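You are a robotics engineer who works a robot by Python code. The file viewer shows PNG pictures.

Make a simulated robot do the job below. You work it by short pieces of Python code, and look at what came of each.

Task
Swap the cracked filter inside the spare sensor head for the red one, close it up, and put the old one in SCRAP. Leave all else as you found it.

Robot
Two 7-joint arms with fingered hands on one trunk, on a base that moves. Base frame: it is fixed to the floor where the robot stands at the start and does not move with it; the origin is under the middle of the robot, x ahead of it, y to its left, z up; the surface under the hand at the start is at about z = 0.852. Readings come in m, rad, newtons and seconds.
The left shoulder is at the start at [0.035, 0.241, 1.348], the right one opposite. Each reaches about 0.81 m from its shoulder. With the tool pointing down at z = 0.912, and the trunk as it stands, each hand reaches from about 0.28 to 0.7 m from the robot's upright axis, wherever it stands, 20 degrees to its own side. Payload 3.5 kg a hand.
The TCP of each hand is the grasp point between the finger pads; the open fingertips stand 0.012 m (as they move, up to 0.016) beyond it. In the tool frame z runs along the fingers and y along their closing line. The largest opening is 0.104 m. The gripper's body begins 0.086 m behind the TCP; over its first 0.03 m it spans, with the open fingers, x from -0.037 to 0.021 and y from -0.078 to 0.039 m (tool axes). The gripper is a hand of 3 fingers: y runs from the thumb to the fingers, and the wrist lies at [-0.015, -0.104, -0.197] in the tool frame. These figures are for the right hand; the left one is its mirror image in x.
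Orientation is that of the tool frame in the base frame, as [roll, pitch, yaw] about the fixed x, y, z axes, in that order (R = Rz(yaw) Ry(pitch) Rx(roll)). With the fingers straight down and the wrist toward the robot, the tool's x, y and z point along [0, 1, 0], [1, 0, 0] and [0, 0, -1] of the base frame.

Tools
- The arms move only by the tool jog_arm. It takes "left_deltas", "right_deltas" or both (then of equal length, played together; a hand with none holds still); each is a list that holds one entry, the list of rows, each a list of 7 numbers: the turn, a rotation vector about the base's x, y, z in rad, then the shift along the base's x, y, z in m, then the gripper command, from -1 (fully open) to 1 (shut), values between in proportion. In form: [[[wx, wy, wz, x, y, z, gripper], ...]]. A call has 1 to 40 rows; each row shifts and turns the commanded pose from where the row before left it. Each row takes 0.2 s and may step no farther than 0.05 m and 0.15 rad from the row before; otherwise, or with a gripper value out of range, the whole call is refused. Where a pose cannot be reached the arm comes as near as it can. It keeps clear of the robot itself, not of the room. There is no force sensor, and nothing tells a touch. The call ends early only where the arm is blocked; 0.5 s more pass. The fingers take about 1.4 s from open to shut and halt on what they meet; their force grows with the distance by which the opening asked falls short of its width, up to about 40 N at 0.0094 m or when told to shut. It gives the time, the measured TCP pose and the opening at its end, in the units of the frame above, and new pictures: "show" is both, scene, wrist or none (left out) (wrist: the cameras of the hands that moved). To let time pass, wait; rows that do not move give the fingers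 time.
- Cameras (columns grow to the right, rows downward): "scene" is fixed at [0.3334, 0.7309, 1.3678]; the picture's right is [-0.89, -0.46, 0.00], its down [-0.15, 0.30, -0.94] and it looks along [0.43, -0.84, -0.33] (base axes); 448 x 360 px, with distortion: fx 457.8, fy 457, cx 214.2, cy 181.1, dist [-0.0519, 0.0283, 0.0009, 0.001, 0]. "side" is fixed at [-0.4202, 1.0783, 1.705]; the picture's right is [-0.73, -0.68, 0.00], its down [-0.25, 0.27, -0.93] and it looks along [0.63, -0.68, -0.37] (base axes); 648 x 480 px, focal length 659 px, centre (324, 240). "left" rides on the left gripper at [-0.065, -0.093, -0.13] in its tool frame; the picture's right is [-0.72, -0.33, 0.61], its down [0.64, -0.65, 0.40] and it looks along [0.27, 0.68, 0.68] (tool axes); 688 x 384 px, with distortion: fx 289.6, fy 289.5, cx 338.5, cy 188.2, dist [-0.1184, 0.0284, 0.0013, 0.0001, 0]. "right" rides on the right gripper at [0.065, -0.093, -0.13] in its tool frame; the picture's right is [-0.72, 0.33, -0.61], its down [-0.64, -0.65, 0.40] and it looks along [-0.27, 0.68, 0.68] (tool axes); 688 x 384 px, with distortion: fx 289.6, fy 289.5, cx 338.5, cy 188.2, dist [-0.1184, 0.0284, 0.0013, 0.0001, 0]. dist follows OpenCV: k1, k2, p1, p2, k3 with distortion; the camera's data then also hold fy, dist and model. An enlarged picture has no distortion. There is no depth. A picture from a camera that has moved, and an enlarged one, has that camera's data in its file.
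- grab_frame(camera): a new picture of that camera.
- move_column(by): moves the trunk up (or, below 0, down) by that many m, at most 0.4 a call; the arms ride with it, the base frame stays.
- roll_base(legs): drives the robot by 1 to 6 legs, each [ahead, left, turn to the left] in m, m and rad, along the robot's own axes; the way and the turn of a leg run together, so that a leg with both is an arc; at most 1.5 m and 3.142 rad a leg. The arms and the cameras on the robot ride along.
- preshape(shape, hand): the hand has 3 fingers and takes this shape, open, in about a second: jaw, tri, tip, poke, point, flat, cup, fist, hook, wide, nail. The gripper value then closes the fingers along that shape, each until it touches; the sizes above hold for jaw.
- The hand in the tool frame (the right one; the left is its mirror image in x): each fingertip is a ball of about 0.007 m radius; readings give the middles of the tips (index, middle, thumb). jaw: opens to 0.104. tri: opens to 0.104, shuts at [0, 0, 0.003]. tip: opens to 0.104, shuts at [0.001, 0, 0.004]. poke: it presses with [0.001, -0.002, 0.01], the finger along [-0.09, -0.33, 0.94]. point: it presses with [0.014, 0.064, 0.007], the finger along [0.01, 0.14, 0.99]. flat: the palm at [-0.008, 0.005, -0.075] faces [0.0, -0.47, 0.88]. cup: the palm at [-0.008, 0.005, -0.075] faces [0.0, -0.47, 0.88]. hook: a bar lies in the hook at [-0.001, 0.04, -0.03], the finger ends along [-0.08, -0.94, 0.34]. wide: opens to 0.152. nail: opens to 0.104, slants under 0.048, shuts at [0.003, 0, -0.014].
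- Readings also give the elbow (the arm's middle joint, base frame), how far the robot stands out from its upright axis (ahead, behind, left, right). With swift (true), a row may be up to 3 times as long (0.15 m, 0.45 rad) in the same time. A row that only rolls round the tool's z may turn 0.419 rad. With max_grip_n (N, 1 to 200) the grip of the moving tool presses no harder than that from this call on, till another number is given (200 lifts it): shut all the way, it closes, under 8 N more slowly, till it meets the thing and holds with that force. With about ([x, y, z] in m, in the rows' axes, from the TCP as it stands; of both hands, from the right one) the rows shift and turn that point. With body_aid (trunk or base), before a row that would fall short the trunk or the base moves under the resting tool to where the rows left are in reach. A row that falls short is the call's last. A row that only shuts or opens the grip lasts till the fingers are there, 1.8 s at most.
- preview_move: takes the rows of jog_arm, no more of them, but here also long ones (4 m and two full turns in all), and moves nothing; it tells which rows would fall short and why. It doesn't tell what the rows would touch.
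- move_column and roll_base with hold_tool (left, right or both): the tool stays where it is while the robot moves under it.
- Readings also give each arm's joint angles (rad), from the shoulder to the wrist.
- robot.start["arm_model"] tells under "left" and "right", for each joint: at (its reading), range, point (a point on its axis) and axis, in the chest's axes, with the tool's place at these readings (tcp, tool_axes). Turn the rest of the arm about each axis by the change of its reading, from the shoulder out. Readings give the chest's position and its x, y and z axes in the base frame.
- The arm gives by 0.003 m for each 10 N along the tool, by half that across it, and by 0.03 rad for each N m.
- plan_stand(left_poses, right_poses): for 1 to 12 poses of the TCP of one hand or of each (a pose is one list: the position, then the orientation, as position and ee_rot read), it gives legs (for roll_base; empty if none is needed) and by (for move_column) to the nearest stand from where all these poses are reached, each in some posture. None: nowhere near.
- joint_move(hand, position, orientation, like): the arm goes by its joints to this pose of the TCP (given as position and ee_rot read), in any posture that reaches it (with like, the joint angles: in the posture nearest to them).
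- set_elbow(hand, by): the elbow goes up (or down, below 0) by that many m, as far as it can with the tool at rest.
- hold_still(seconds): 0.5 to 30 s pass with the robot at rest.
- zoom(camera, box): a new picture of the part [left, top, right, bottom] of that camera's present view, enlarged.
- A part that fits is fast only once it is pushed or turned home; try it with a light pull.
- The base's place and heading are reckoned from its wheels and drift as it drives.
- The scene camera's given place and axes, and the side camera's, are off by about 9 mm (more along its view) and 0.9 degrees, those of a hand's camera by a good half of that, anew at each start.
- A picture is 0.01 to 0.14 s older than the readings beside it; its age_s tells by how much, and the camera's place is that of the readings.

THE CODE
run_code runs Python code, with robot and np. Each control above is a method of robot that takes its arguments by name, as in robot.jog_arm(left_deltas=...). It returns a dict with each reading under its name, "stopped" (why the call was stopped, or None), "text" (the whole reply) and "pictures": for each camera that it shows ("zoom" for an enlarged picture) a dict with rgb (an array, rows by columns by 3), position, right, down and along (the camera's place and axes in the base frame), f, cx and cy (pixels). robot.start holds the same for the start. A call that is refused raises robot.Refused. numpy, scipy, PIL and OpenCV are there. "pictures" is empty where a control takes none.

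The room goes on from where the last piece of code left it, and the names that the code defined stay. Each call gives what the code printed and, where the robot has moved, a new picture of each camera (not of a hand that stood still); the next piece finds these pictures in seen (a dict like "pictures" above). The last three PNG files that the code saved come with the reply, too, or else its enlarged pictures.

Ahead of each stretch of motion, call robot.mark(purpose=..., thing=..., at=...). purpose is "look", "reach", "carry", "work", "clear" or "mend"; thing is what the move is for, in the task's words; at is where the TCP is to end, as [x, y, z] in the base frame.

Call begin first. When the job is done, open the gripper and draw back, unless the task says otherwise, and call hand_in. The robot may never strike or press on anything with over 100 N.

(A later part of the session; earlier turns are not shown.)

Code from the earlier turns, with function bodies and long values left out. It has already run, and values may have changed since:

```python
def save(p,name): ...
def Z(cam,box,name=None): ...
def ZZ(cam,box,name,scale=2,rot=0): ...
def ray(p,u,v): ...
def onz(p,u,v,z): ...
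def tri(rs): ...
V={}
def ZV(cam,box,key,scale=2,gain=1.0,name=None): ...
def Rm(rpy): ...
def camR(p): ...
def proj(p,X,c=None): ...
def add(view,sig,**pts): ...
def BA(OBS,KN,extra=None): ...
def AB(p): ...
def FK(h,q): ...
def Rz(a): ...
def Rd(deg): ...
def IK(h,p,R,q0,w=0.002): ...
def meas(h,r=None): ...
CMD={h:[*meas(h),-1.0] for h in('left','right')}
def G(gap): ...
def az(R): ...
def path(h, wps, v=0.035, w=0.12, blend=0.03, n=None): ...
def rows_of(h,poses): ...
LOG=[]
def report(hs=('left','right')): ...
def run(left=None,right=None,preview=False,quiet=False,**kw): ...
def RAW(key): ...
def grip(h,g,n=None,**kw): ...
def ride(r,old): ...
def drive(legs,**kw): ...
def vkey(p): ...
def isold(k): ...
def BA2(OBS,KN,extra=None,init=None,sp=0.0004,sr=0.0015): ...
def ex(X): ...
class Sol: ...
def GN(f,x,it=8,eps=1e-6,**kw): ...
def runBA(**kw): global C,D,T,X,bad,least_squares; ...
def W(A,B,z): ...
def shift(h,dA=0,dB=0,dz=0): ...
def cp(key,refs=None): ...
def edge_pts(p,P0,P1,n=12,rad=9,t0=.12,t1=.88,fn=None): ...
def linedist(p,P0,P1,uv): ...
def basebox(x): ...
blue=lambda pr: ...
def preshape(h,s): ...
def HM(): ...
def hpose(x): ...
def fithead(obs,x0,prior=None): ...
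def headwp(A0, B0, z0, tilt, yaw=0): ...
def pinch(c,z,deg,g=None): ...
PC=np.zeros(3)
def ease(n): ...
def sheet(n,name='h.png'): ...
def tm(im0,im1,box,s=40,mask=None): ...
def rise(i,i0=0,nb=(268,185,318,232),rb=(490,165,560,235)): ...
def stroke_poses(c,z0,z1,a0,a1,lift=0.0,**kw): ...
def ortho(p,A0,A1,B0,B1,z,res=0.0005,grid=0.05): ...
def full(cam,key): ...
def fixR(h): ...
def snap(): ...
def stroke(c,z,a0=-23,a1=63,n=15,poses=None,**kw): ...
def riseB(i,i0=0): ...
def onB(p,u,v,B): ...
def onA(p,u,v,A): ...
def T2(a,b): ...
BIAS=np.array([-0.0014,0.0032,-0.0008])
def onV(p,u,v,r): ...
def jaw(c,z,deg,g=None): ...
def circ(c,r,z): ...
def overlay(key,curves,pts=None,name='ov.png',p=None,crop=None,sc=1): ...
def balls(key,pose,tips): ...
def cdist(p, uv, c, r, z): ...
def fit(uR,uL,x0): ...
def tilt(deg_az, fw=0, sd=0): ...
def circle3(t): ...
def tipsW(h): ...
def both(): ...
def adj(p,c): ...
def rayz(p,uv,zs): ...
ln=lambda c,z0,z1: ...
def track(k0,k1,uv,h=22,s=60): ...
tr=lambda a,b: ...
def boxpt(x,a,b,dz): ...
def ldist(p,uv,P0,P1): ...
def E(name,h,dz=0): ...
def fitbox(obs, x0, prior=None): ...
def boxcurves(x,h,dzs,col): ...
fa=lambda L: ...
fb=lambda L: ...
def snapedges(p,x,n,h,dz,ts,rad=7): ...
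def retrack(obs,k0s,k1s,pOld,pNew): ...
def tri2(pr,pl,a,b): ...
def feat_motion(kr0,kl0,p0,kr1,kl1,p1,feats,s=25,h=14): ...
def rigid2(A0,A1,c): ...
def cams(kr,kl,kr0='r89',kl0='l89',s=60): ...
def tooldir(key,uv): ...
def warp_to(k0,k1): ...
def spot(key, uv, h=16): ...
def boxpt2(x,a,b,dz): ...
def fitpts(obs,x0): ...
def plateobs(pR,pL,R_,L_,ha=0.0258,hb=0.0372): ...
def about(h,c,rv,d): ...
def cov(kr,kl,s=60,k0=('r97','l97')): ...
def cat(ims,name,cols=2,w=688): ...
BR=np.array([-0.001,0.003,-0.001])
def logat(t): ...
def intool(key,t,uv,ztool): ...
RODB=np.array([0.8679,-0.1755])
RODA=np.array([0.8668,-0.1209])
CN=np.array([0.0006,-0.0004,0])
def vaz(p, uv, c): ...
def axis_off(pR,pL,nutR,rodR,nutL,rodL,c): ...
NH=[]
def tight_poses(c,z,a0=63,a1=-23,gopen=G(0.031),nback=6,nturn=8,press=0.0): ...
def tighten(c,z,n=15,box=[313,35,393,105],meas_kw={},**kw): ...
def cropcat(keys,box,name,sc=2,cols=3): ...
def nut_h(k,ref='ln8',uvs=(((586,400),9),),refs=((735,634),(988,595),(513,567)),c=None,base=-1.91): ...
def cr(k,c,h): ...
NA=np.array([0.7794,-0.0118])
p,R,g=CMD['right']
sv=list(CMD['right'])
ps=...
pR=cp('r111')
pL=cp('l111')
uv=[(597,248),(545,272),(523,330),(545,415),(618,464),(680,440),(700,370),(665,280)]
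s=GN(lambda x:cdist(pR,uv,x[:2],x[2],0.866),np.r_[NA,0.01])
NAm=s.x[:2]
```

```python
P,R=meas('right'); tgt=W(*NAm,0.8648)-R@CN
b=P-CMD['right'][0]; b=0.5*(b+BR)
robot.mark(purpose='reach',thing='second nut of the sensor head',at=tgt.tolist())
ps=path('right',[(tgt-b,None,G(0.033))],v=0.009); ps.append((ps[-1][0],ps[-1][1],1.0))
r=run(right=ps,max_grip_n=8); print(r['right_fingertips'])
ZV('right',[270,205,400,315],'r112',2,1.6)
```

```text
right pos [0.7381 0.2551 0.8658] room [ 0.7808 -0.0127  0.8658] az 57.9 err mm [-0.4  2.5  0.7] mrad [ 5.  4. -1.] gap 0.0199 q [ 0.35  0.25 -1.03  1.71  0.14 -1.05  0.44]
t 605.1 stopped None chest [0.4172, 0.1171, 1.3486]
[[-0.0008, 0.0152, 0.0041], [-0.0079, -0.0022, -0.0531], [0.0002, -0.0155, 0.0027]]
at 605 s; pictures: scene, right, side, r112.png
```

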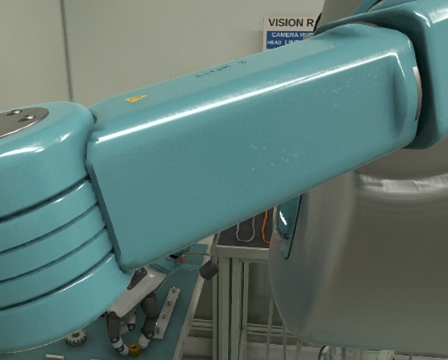

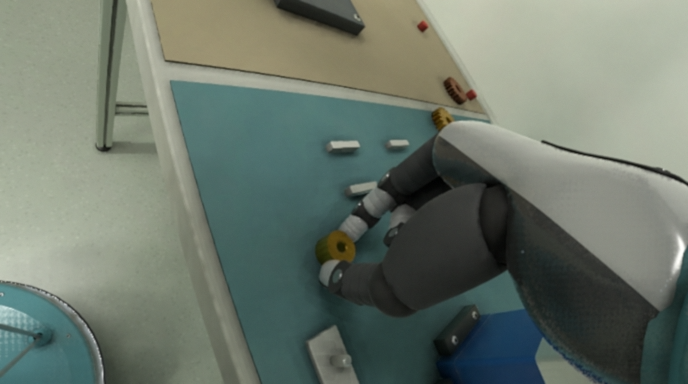

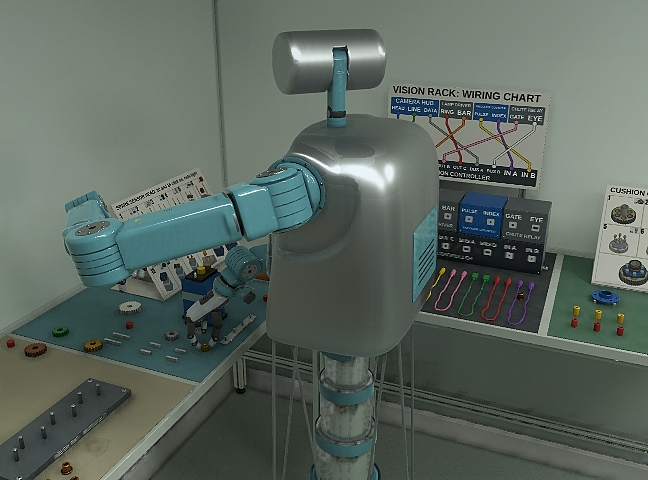

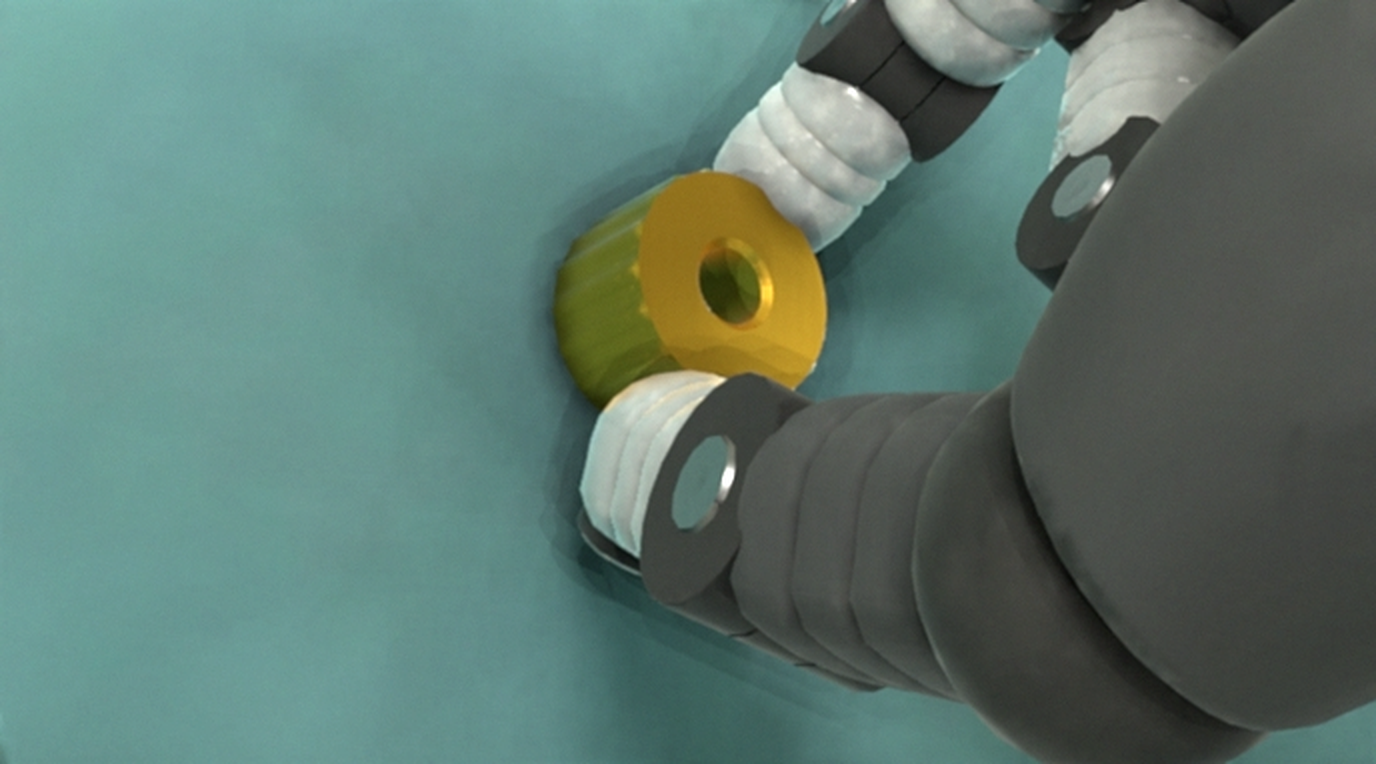

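```python
RA=np.array([0.8680,-0.1210])
p,R,g=CMD['right']
robot.mark(purpose='carry',thing='second nut of the sensor head',at=W(*RA,1.013).tolist())
ps=path('right',[(p+[0,0,0.02],None,None),(W(0.783,-0.02,0.98)-BR,None,None),(W(0.81,-0.055,1.035)-BR,Rd(60),None),(W(*RA,1.033)-BR,Rd(63),None),(W(*RA,1.0135)-BR,None,None)],v=[0.012,0.04,0.04,0.035,0.012])
r=run(right=ps); print(r['right_fingertips'])
ZV('right',[270,205,400,315],'r113',2,1.6); ZV('left',[325,55,405,125],'l113',2,1.8)
```

```text
right pos [0.8569 0.1816 1.0141] room [ 0.8673 -0.1224  1.0141] az 62.9 err mm [-1.1  1.4 -0.4] mrad [ 2. -1. -1.] gap 0.0179 q [ 0.6   0.48 -0.73  1.91  0.69 -1.32  0.12]
t 608.3 stopped None chest [0.4172, 0.117, 1.3491]
[[0.0003, 0.0159, 0.0035], [-0.0085, -0.0041, -0.055], [0.0, -0.0158, 0.0027]]
at 608 s; pictures: scene, right, side, r113.png, l113.png
```

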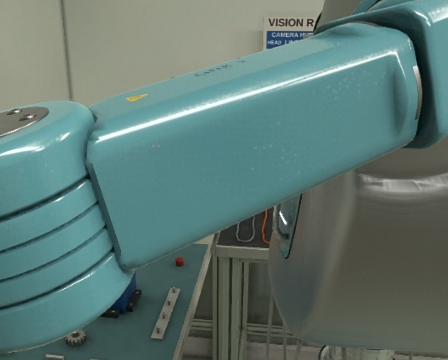

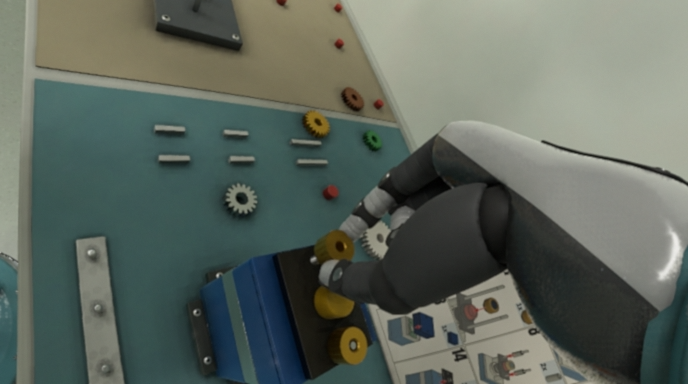

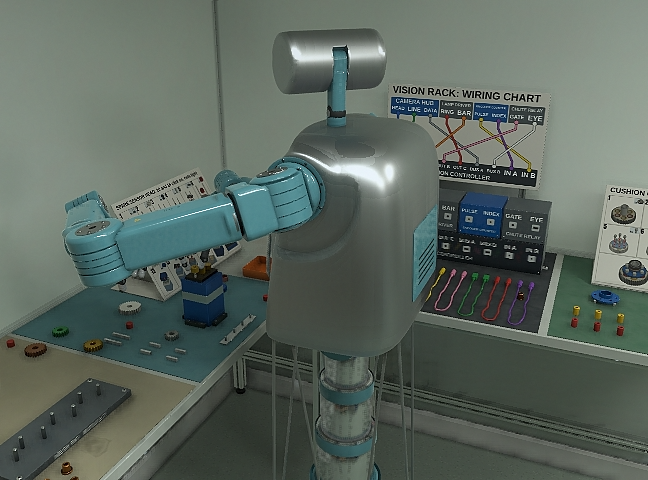

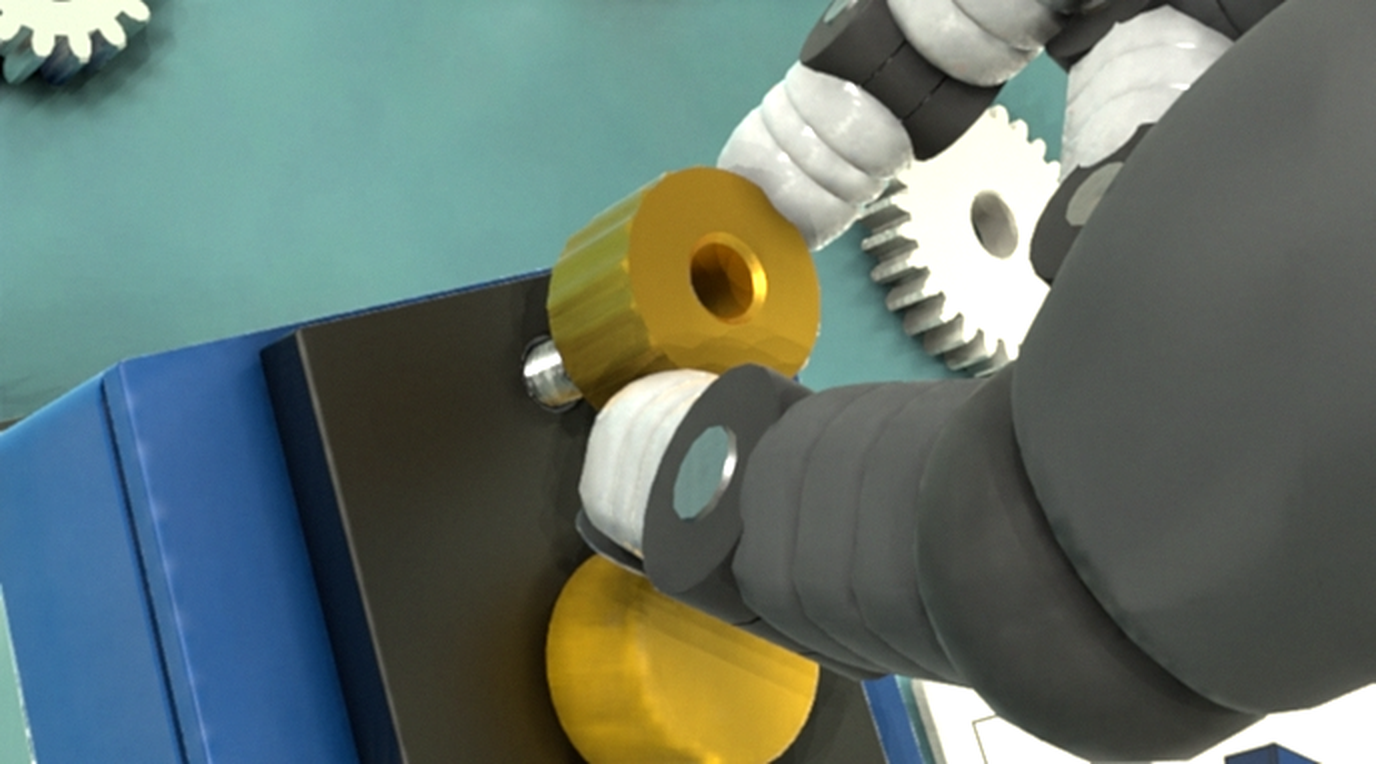

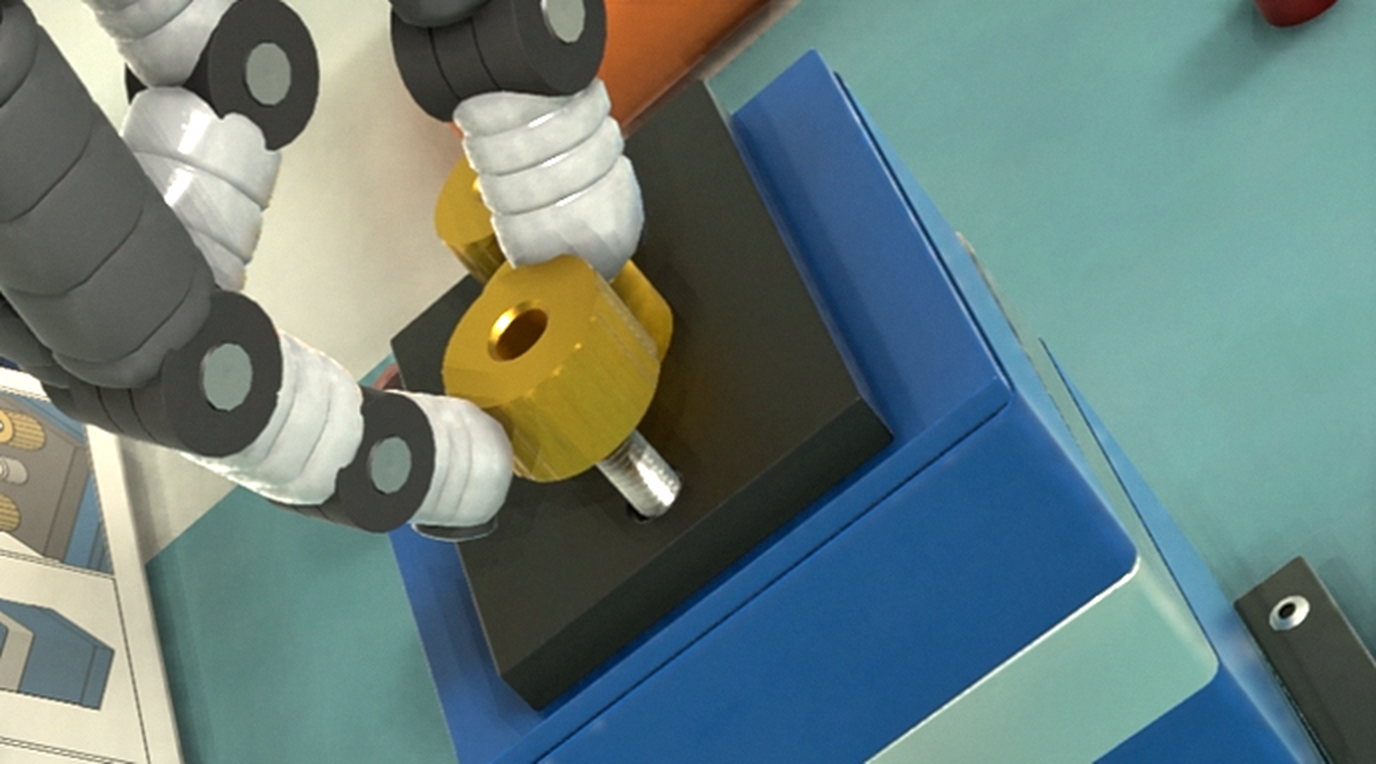

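```python
pR=cp('r113'); pL=cp('l113')
cat([cr('r113',(560,372),60),cr('r113',(728,278),60),cr('l113',(640,470),60),cr('l113',(518,331),60)],'a.png',cols=2,w=600)
print(axis_off(pR,pL,(728,278),[(550,340),(555,408)],(517,331),[(598,465),(636,433),(638,513),(679,480)],RA))
print(tri2(pR,pL,(728,278),(517,331)))
```

```text
(array([-0.001 ,  0.0015]), np.float64(1.0174034410457482), np.float64(1.0139733342341182))
[ 0.868  -0.1191  1.0159]
at 608 s; pictures: a.png
```

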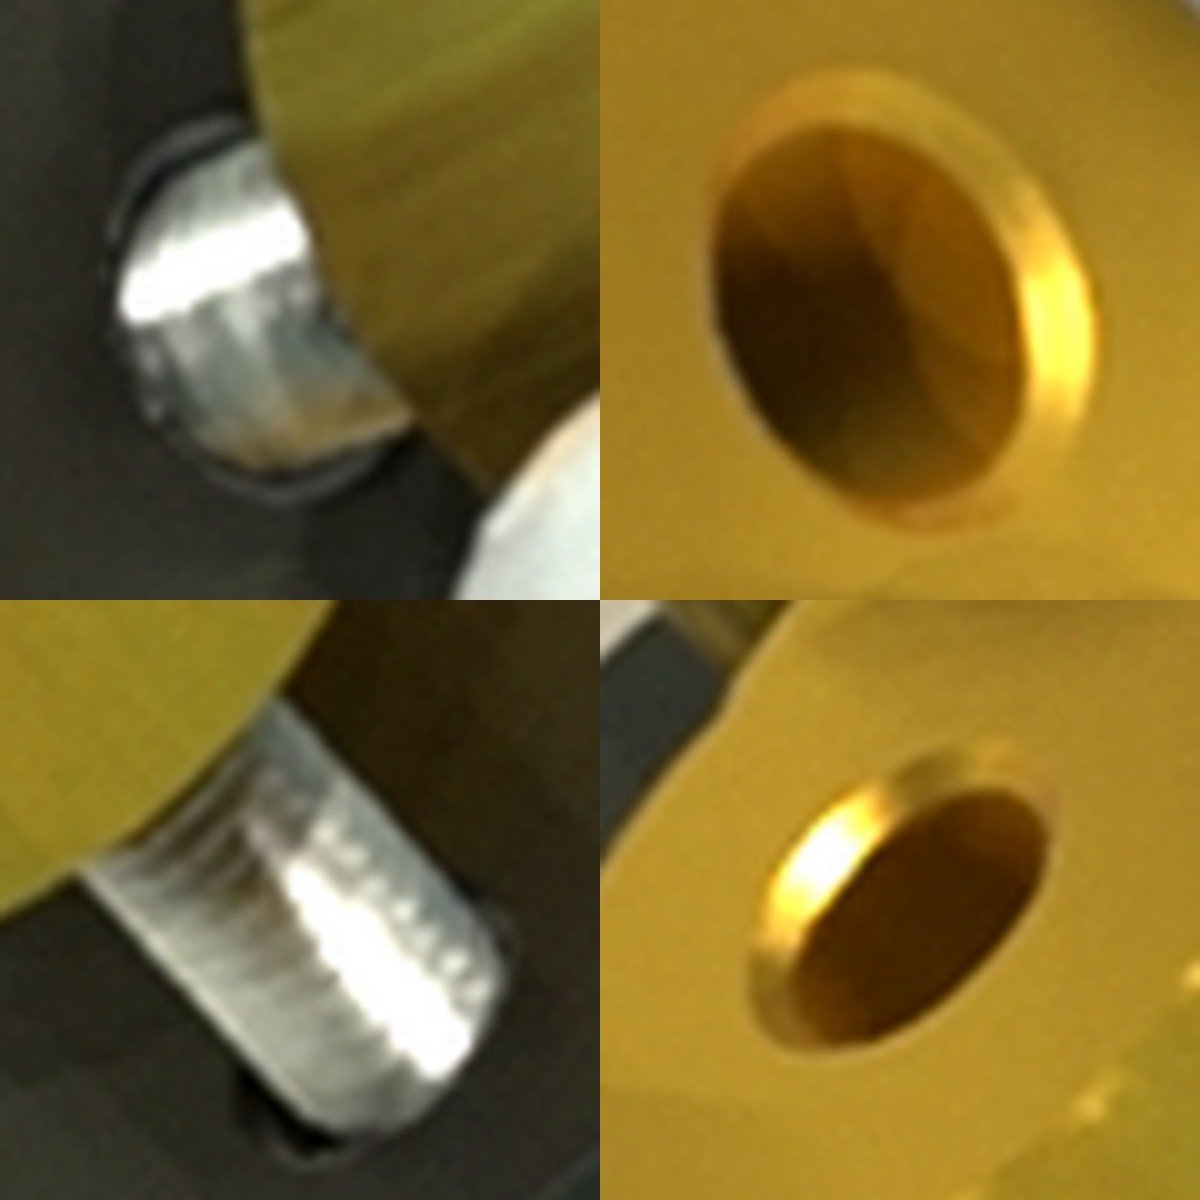

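```python
rodR=[(548,340.6),(570,401)]; rodL=[(600,469),(640,433),(634,506),(674,471)]
off,zR,zL=axis_off(pR,pL,(728,278),rodR,(517,331),rodL,RA); print(off,zR,zL)
r=run(right=path('right',[(shift('right',-off[0],-off[1],-0.0035),None,None)],v=0.002))
ZV('right',[270,205,400,315],'r114',2,1.6); ZV('left',[325,55,405,125],'l114',2,1.8)
pR=cp('r114'); pL=cp('l114')
nR=track('r113','r114',(728,278),h=50); nL=track('l113','l114',(517,331),h=40); d=np.array(track('r113','r114',(300,335),h=40))-(300,335); d2=np.array(track('r113','r114',(535,372),h=12,s=30))-(535,372); dl=np.array(track('l113','l114',(660,500),h=25))-(660,500)
print(nR,nL,d,d2,dl)
print(axis_off(pR,pL,nR,np.array(rodR)+d2,nL,np.array(rodL)+dl,RA))
```

```text
[-0.0008  0.0014] 1.0174034410457482 1.0139733342341182
right pos [0.8588 0.1819 1.0099] room [ 0.8692 -0.1228  1.0099] az 62.9 err mm [-0.5  2.8 -1.1] mrad [ 2. -1. -1.] gap 0.0179 q [ 0.59  0.48 -0.73  1.91  0.69 -1.3   0.12]
t 609.4 stopped None chest [0.4172, 0.117, 1.3491]
weak match r114 (535, 372) 0.61
(np.float32(727.9867), np.float32(278.01923)) (np.float32(537.5115), np.float32(352.67676)) [ 19.1132 -24.5291] [17.0052 -6.6566] [1.333 0.796]
(array([-0.0008,  0.0015]), np.float64(1.0106821768440666), np.float64(1.010206467935579))
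at 609 s; pictures: scene, right, side, r114.png, l114.png
```

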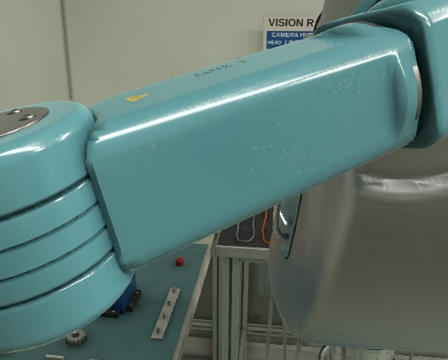

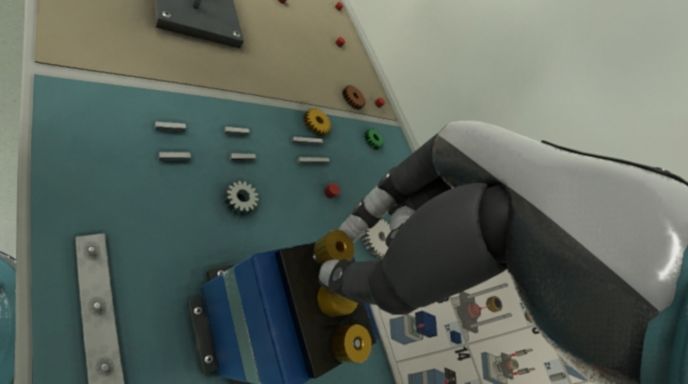

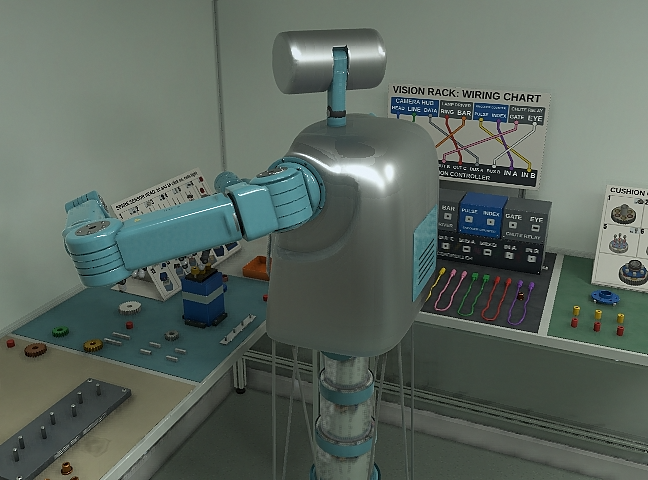

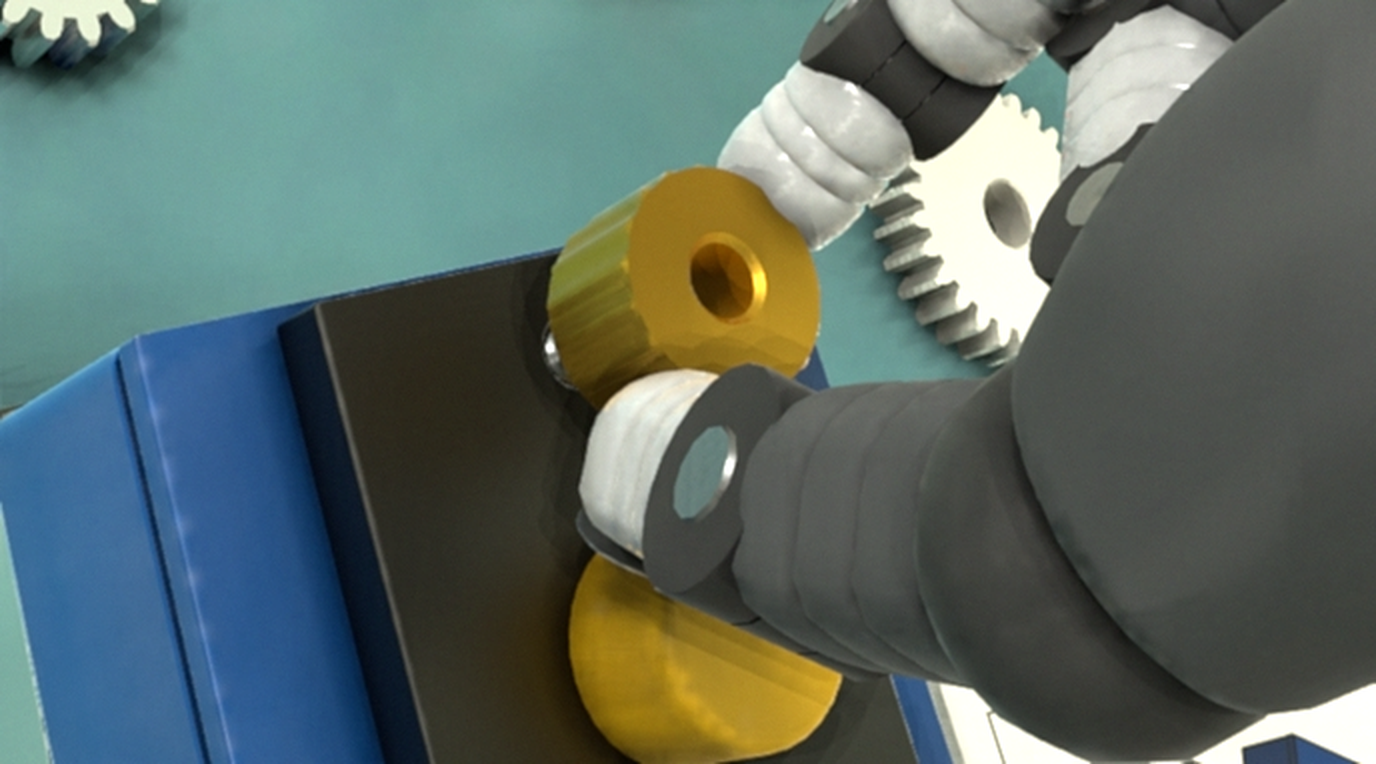

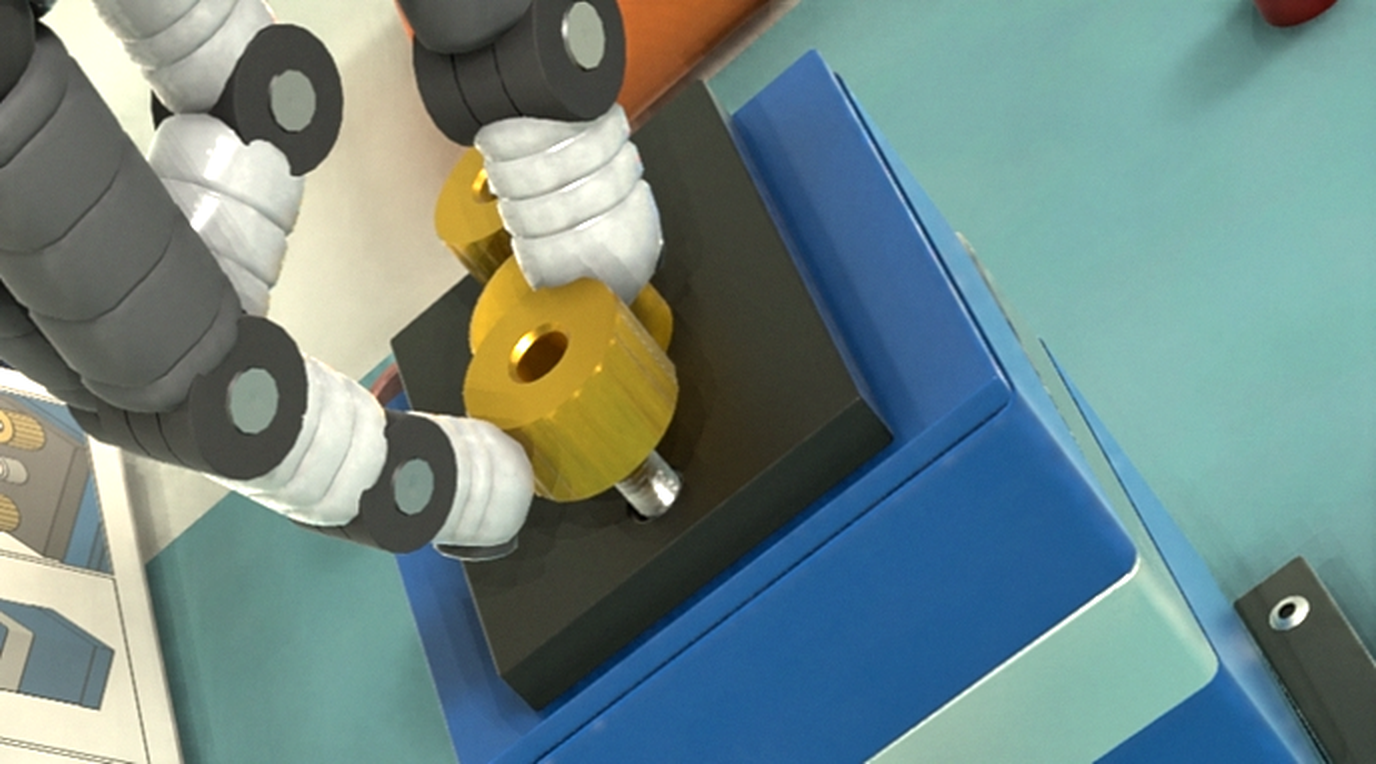

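```python
d3=np.array(track('r113','r114',(560,640),h=40))-(560,640); print(d,d3)
print(axis_off(pR,pL,nR,np.array(rodR)+d,nL,np.array(rodL),RA))
cat([cr('r114',(560,360),60),cr('l114',(640,470),60)],'a.png',cols=2,w=600)
```

```text
[ 19.1132 -24.5291] [ 21.989  -13.5652]
(array([-0.0006,  0.    ]), np.float64(1.0106821768440666), np.float64(1.010206467935579))
at 609 s; pictures: a.png
```

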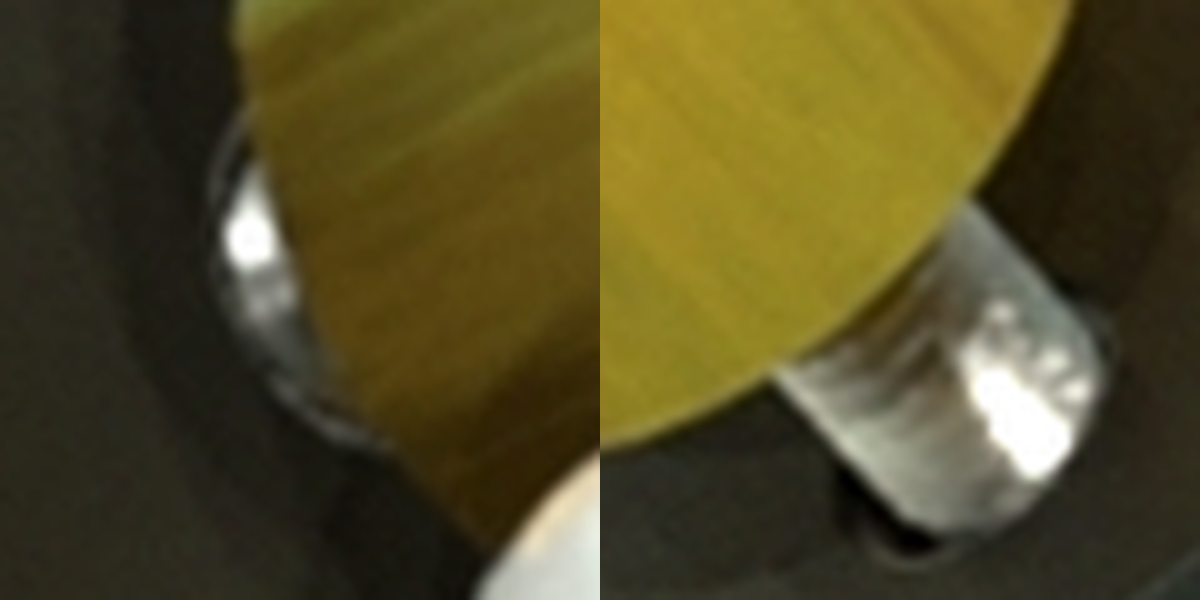

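```python
r=run(right=path('right',[(shift('right',0.0006,-0.0002,-0.001),None,None),(shift('right',0.0006,-0.0002,-0.0072),None,None)],v=0.002))
ZV('right',[270,205,400,315],'r115',2,1.6); ZV('left',[325,55,405,125],'l115',2,1.8)
pR=cp('r115'); pL=cp('l115')
nR=track('r114','r115',(728,278),h=50); nL=track('l114','l115',(537.5,352.7),h=40); print(nR,nL,r['right_fingertips'])
print(vaz(pR,nR,RA),vaz(pL,nL,RA),tri2(pR,pL,nR,nL))
```

```text
right pos [0.8587 0.1818 1.0037] room [ 0.8691 -0.1229  1.0037] az 62.9 err mm [-1.2  2.7 -0.1] mrad [ 1. -1. -1.] gap 0.0176 q [ 0.58  0.48 -0.73  1.89  0.68 -1.28  0.11]
t 611.1 stopped None chest [0.417, 0.1171, 1.3491]
(np.float32(726.2262), np.float32(274.32068)) (np.float32(570.08923), np.float32(392.21667)) [[0.0003, 0.0159, 0.0035], [-0.0085, -0.0041, -0.055], [0.0003, -0.0151, 0.0032]]
(np.float64(0.0008363745631145721), array([-0.118,  0.993]), np.float64(1.0047922990485385)) (np.float64(-0.00016439381304128836), array([0.9813, 0.1926]), np.float64(1.0035393663270822)) [ 0.8679 -0.1201  1.0044]
at 611 s; pictures: scene, right, side, r115.png, l115.png
```

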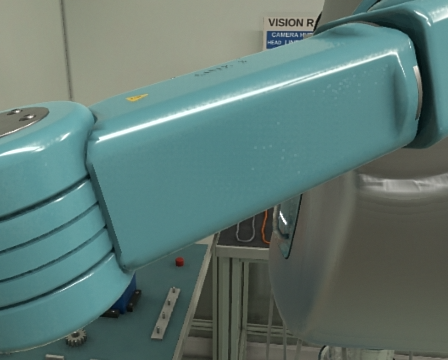

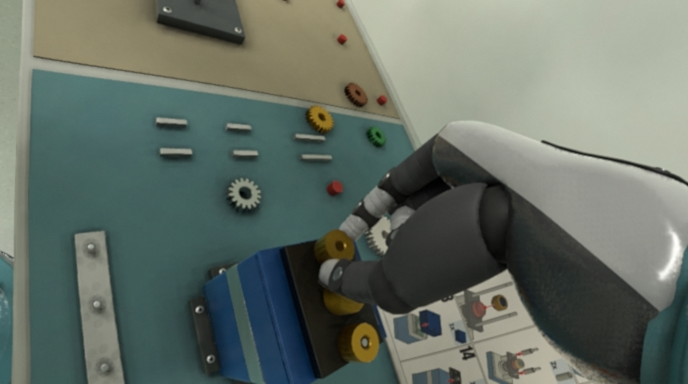

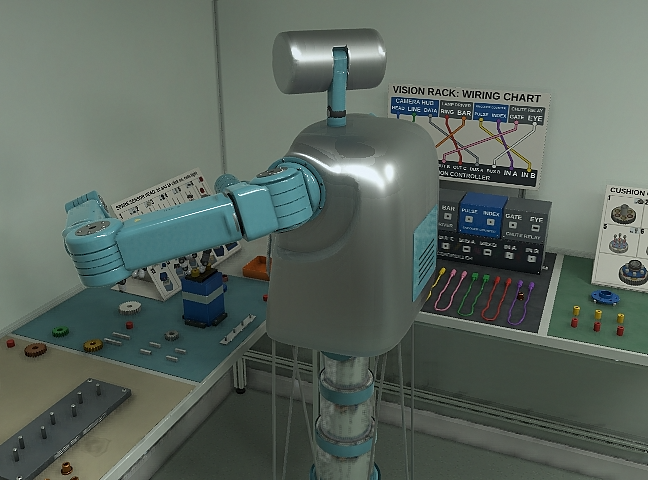

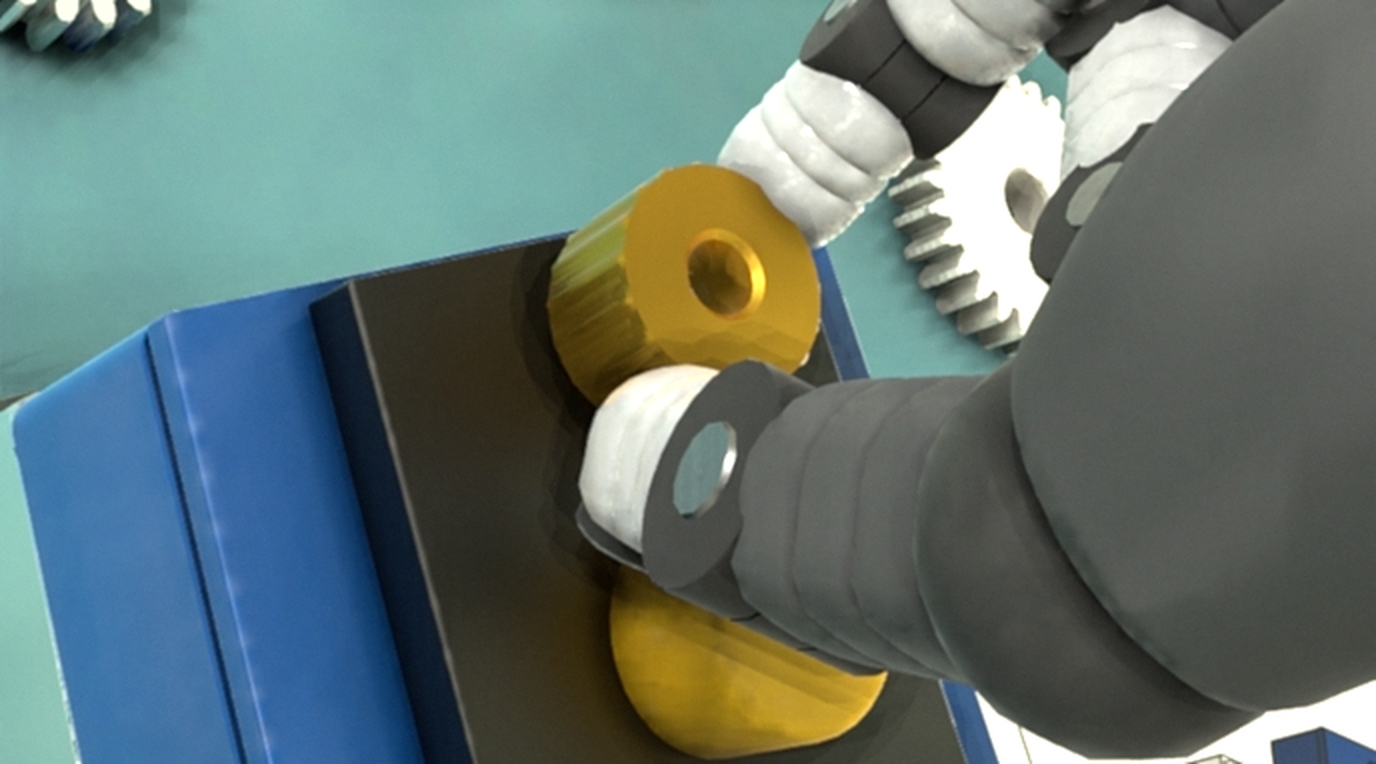

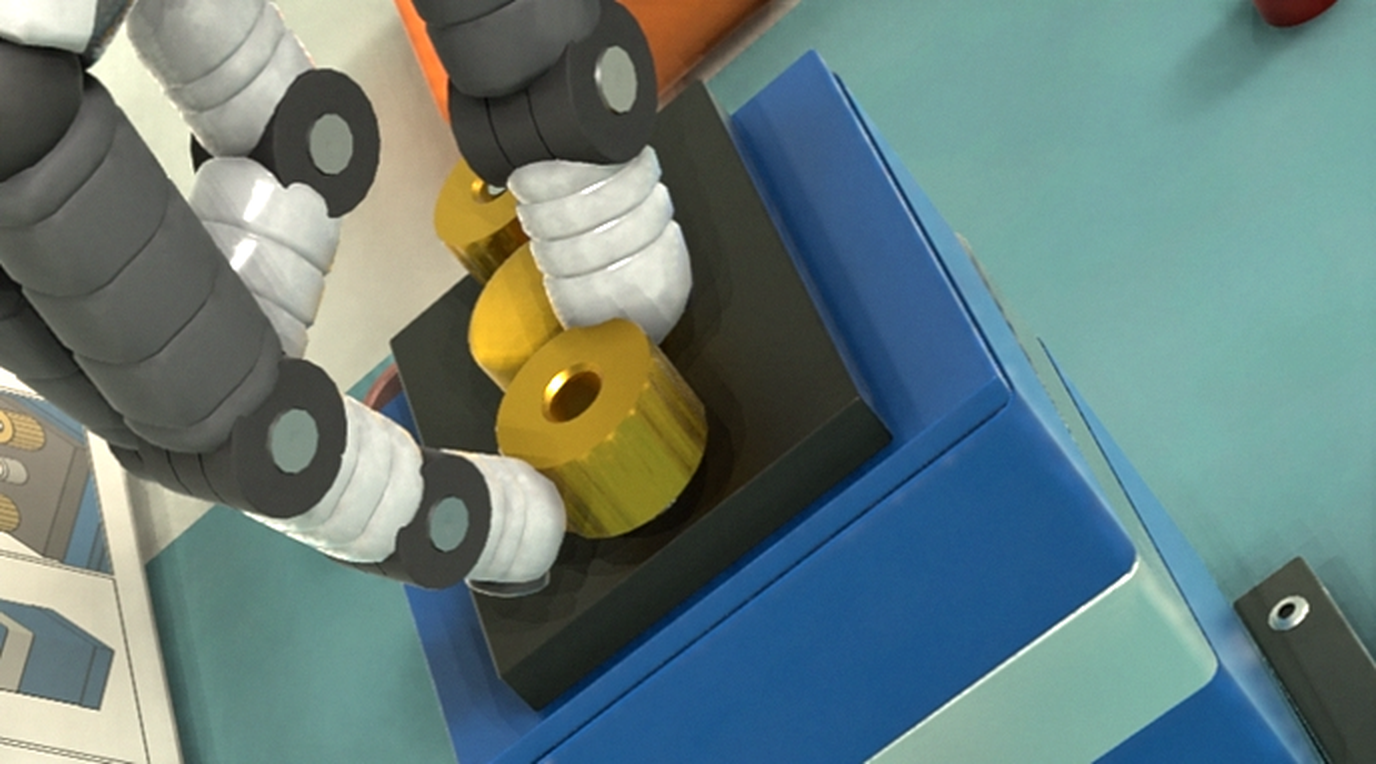

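```python
CA=np.array([0.8683,-0.1250]); p,R,g=CMD['right']; print(AB(p))
robot.mark(purpose='work',thing='second nut of the sensor head',at=W(*RA,1.0).tolist())
p1=p-[0,0,0.0022]; q=W(*CA,p1[2]-0.0003)
ps=[(p+(p1-p)*0.5,R,1.0),(p1,R,1.0)]+[(p1+(q-p1)*t,Rd(63-86*t),1.0) for t in ease(9)]
r=run(right=ps,max_grip_n=15); print(r['right_fingertips'])
ZV('right',[270,205,400,315],'r116',2,1.6); ZV('left',[325,55,405,125],'l116',2,1.8)
pR=cp('r116'); pL=cp('l116')
nL=track('l115','l116',(570,392),h=30); print(nL,vaz(pL,nL,RA))
```

```text
[ 0.8693 -0.1258  1.0038]
right pos [0.8565 0.1809 1.0027] room [ 0.8667 -0.1229  1.0027] az -22.7 err mm [-2.2  1.4  1.4] mrad [-2.  5.  5.] gap 0.0149 q [ 0.5  -0.01 -0.74  1.74 -0.37 -1.99  1.27]
t 613.7 stopped None chest [0.4168, 0.1172, 1.3492]
[[0.0001, 0.0137, 0.0043], [-0.0077, -0.0031, -0.0579], [-0.0019, -0.0144, 0.003]]
(np.float32(564.86304), np.float32(406.72766)) (np.float64(0.0008135452864975086), array([0.981 , 0.1941]), np.float64(1.0036692190445322))
at 614 s; pictures: scene, right, side, r116.png, l116.png
```

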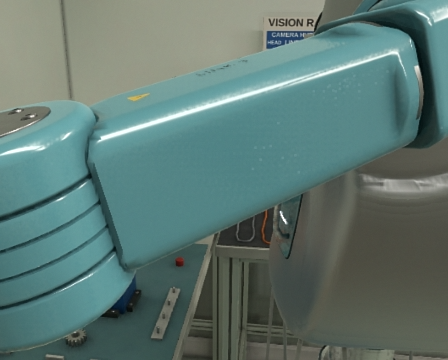

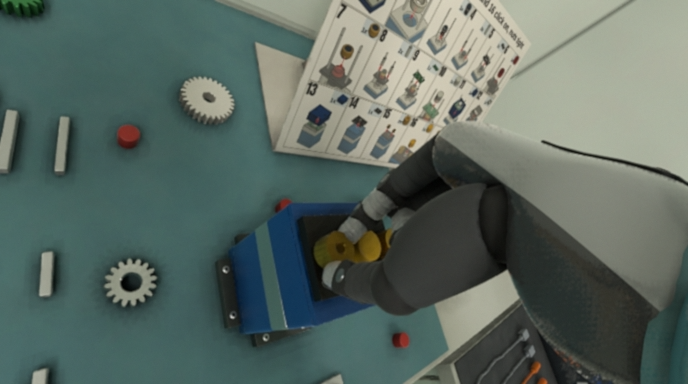

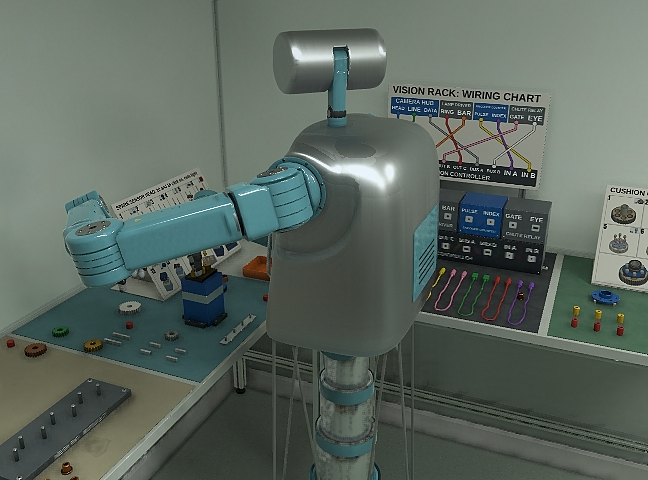

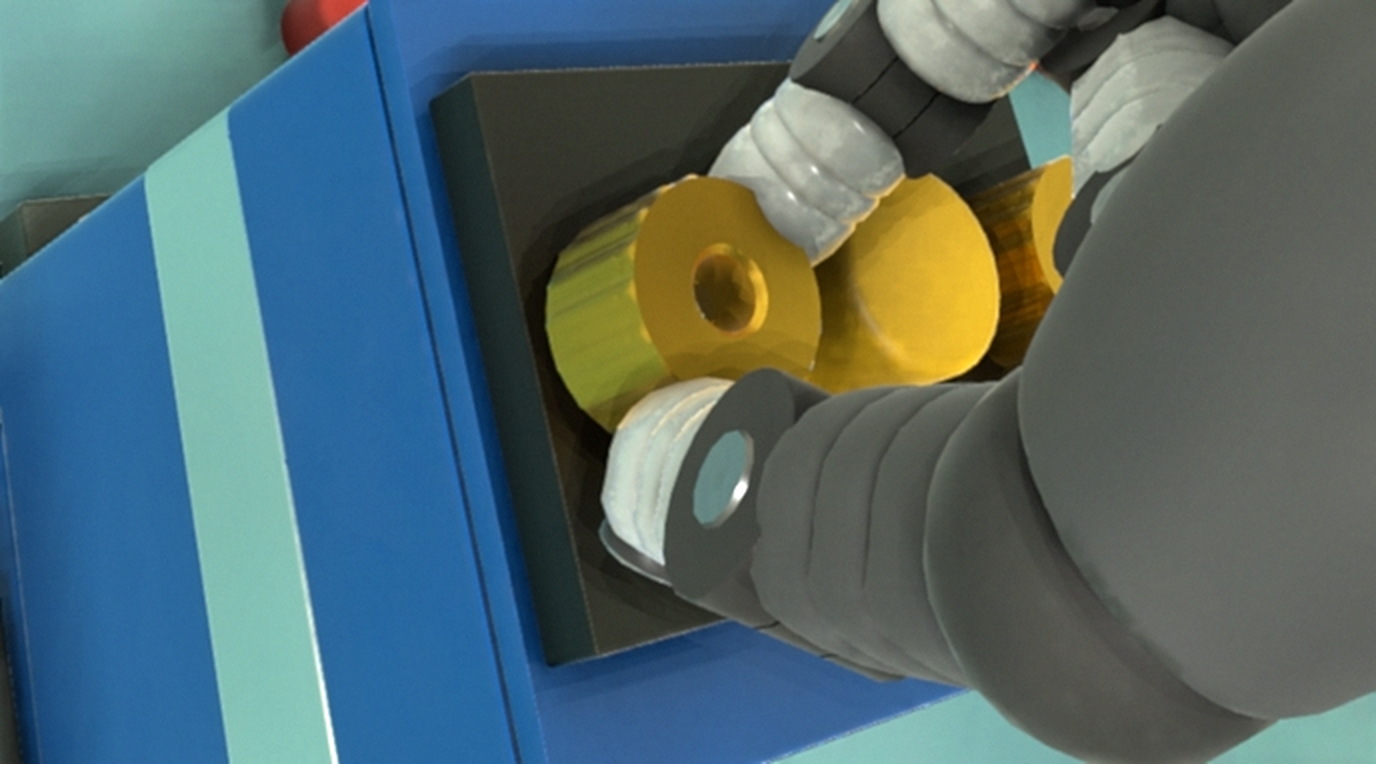

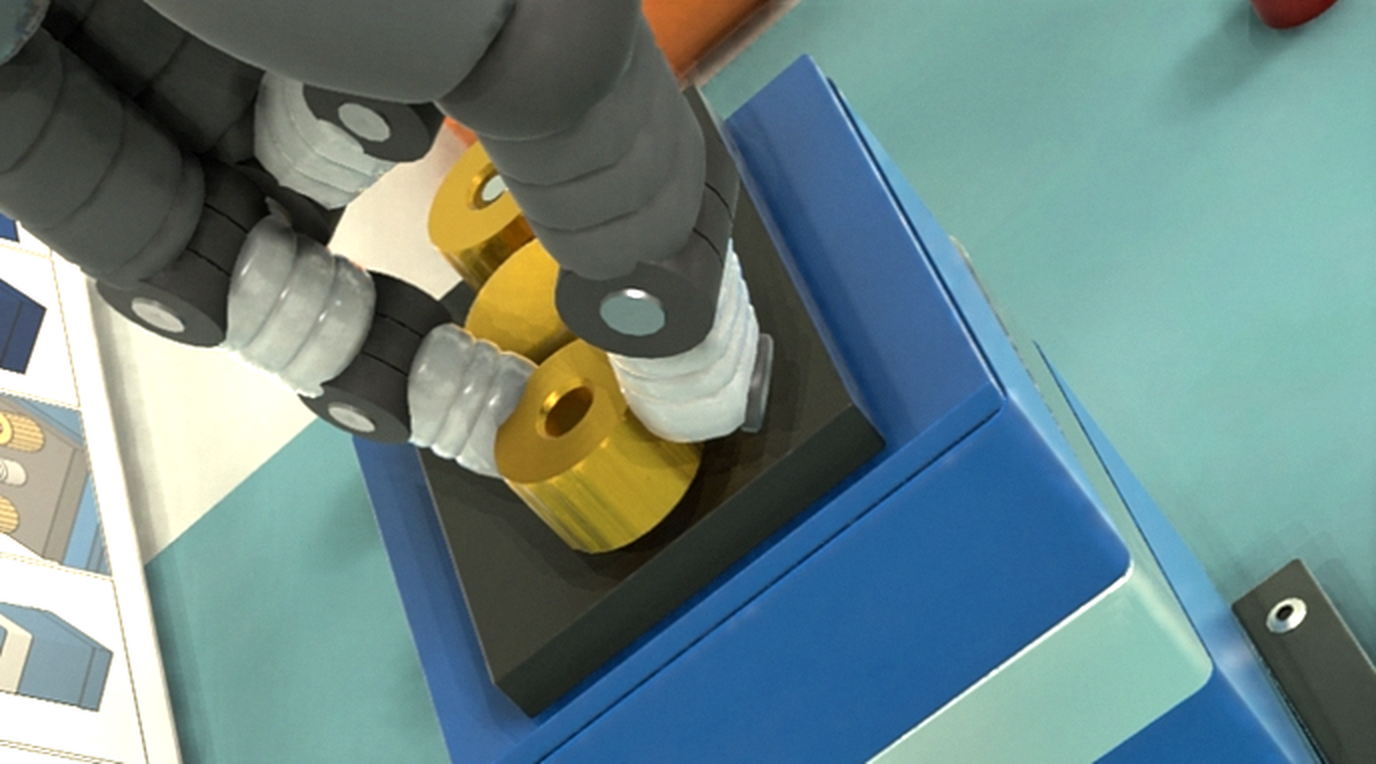

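```python
NHB=list(NH)
for i in range(len(NH)):
    V['lnB%d'%i]=V['ln%d'%i]; V['rnB%d'%i]=V['rn%d'%i]
NH.clear()
MK=dict(ref='l116',uvs=(((547,411),9),((555,478),16)),refs=((500,685),(878,432),(445,235)),c=RA,base=0.0)
LB=[325,55,405,125]
for i in range(0,3):
    r=tighten(CA,1.003-0.00022*i,box=LB,meas_kw=MK,press=0.0008)
print(np.round(NH,2))
cropcat(['l116']+['ln%d'%i for i in range(len(NH))],[460,310,720,570],'b.png',sc=1.3,cols=4)
```

```text
ln0 t 619.6 [ 0.8673 -0.1213  1.0024] az -23.1 [0.0013, 0.0152, 0.0032] [-0.0013, -0.0152, 0.0024] dz -0.02 [[-0.6, 1.8], [-2.6, 1.5]] [-3.4 -2.8]
ln1 t 625.5 [ 0.867  -0.1224  1.0013] az -22.7 [0.0, 0.013, 0.0036] [-0.0006, -0.0163, 0.0028] dz -0.51 [[3.7, 1.0], [6.9, -0.4]] [ 6.9 -2.4]
ln2 t 631.3 [ 0.868  -0.1232  1.001 ] az -22.8 [0.0018, 0.0116, 0.0048] [-0.0006, -0.0163, 0.0028] dz -0.66 [[3.2, 3.3], [5.4, 2.3]] [-3.1  2.5]
[-0.02 -0.51 -0.66]
at 631 s; pictures: scene, right, side, x.png, b.png
```

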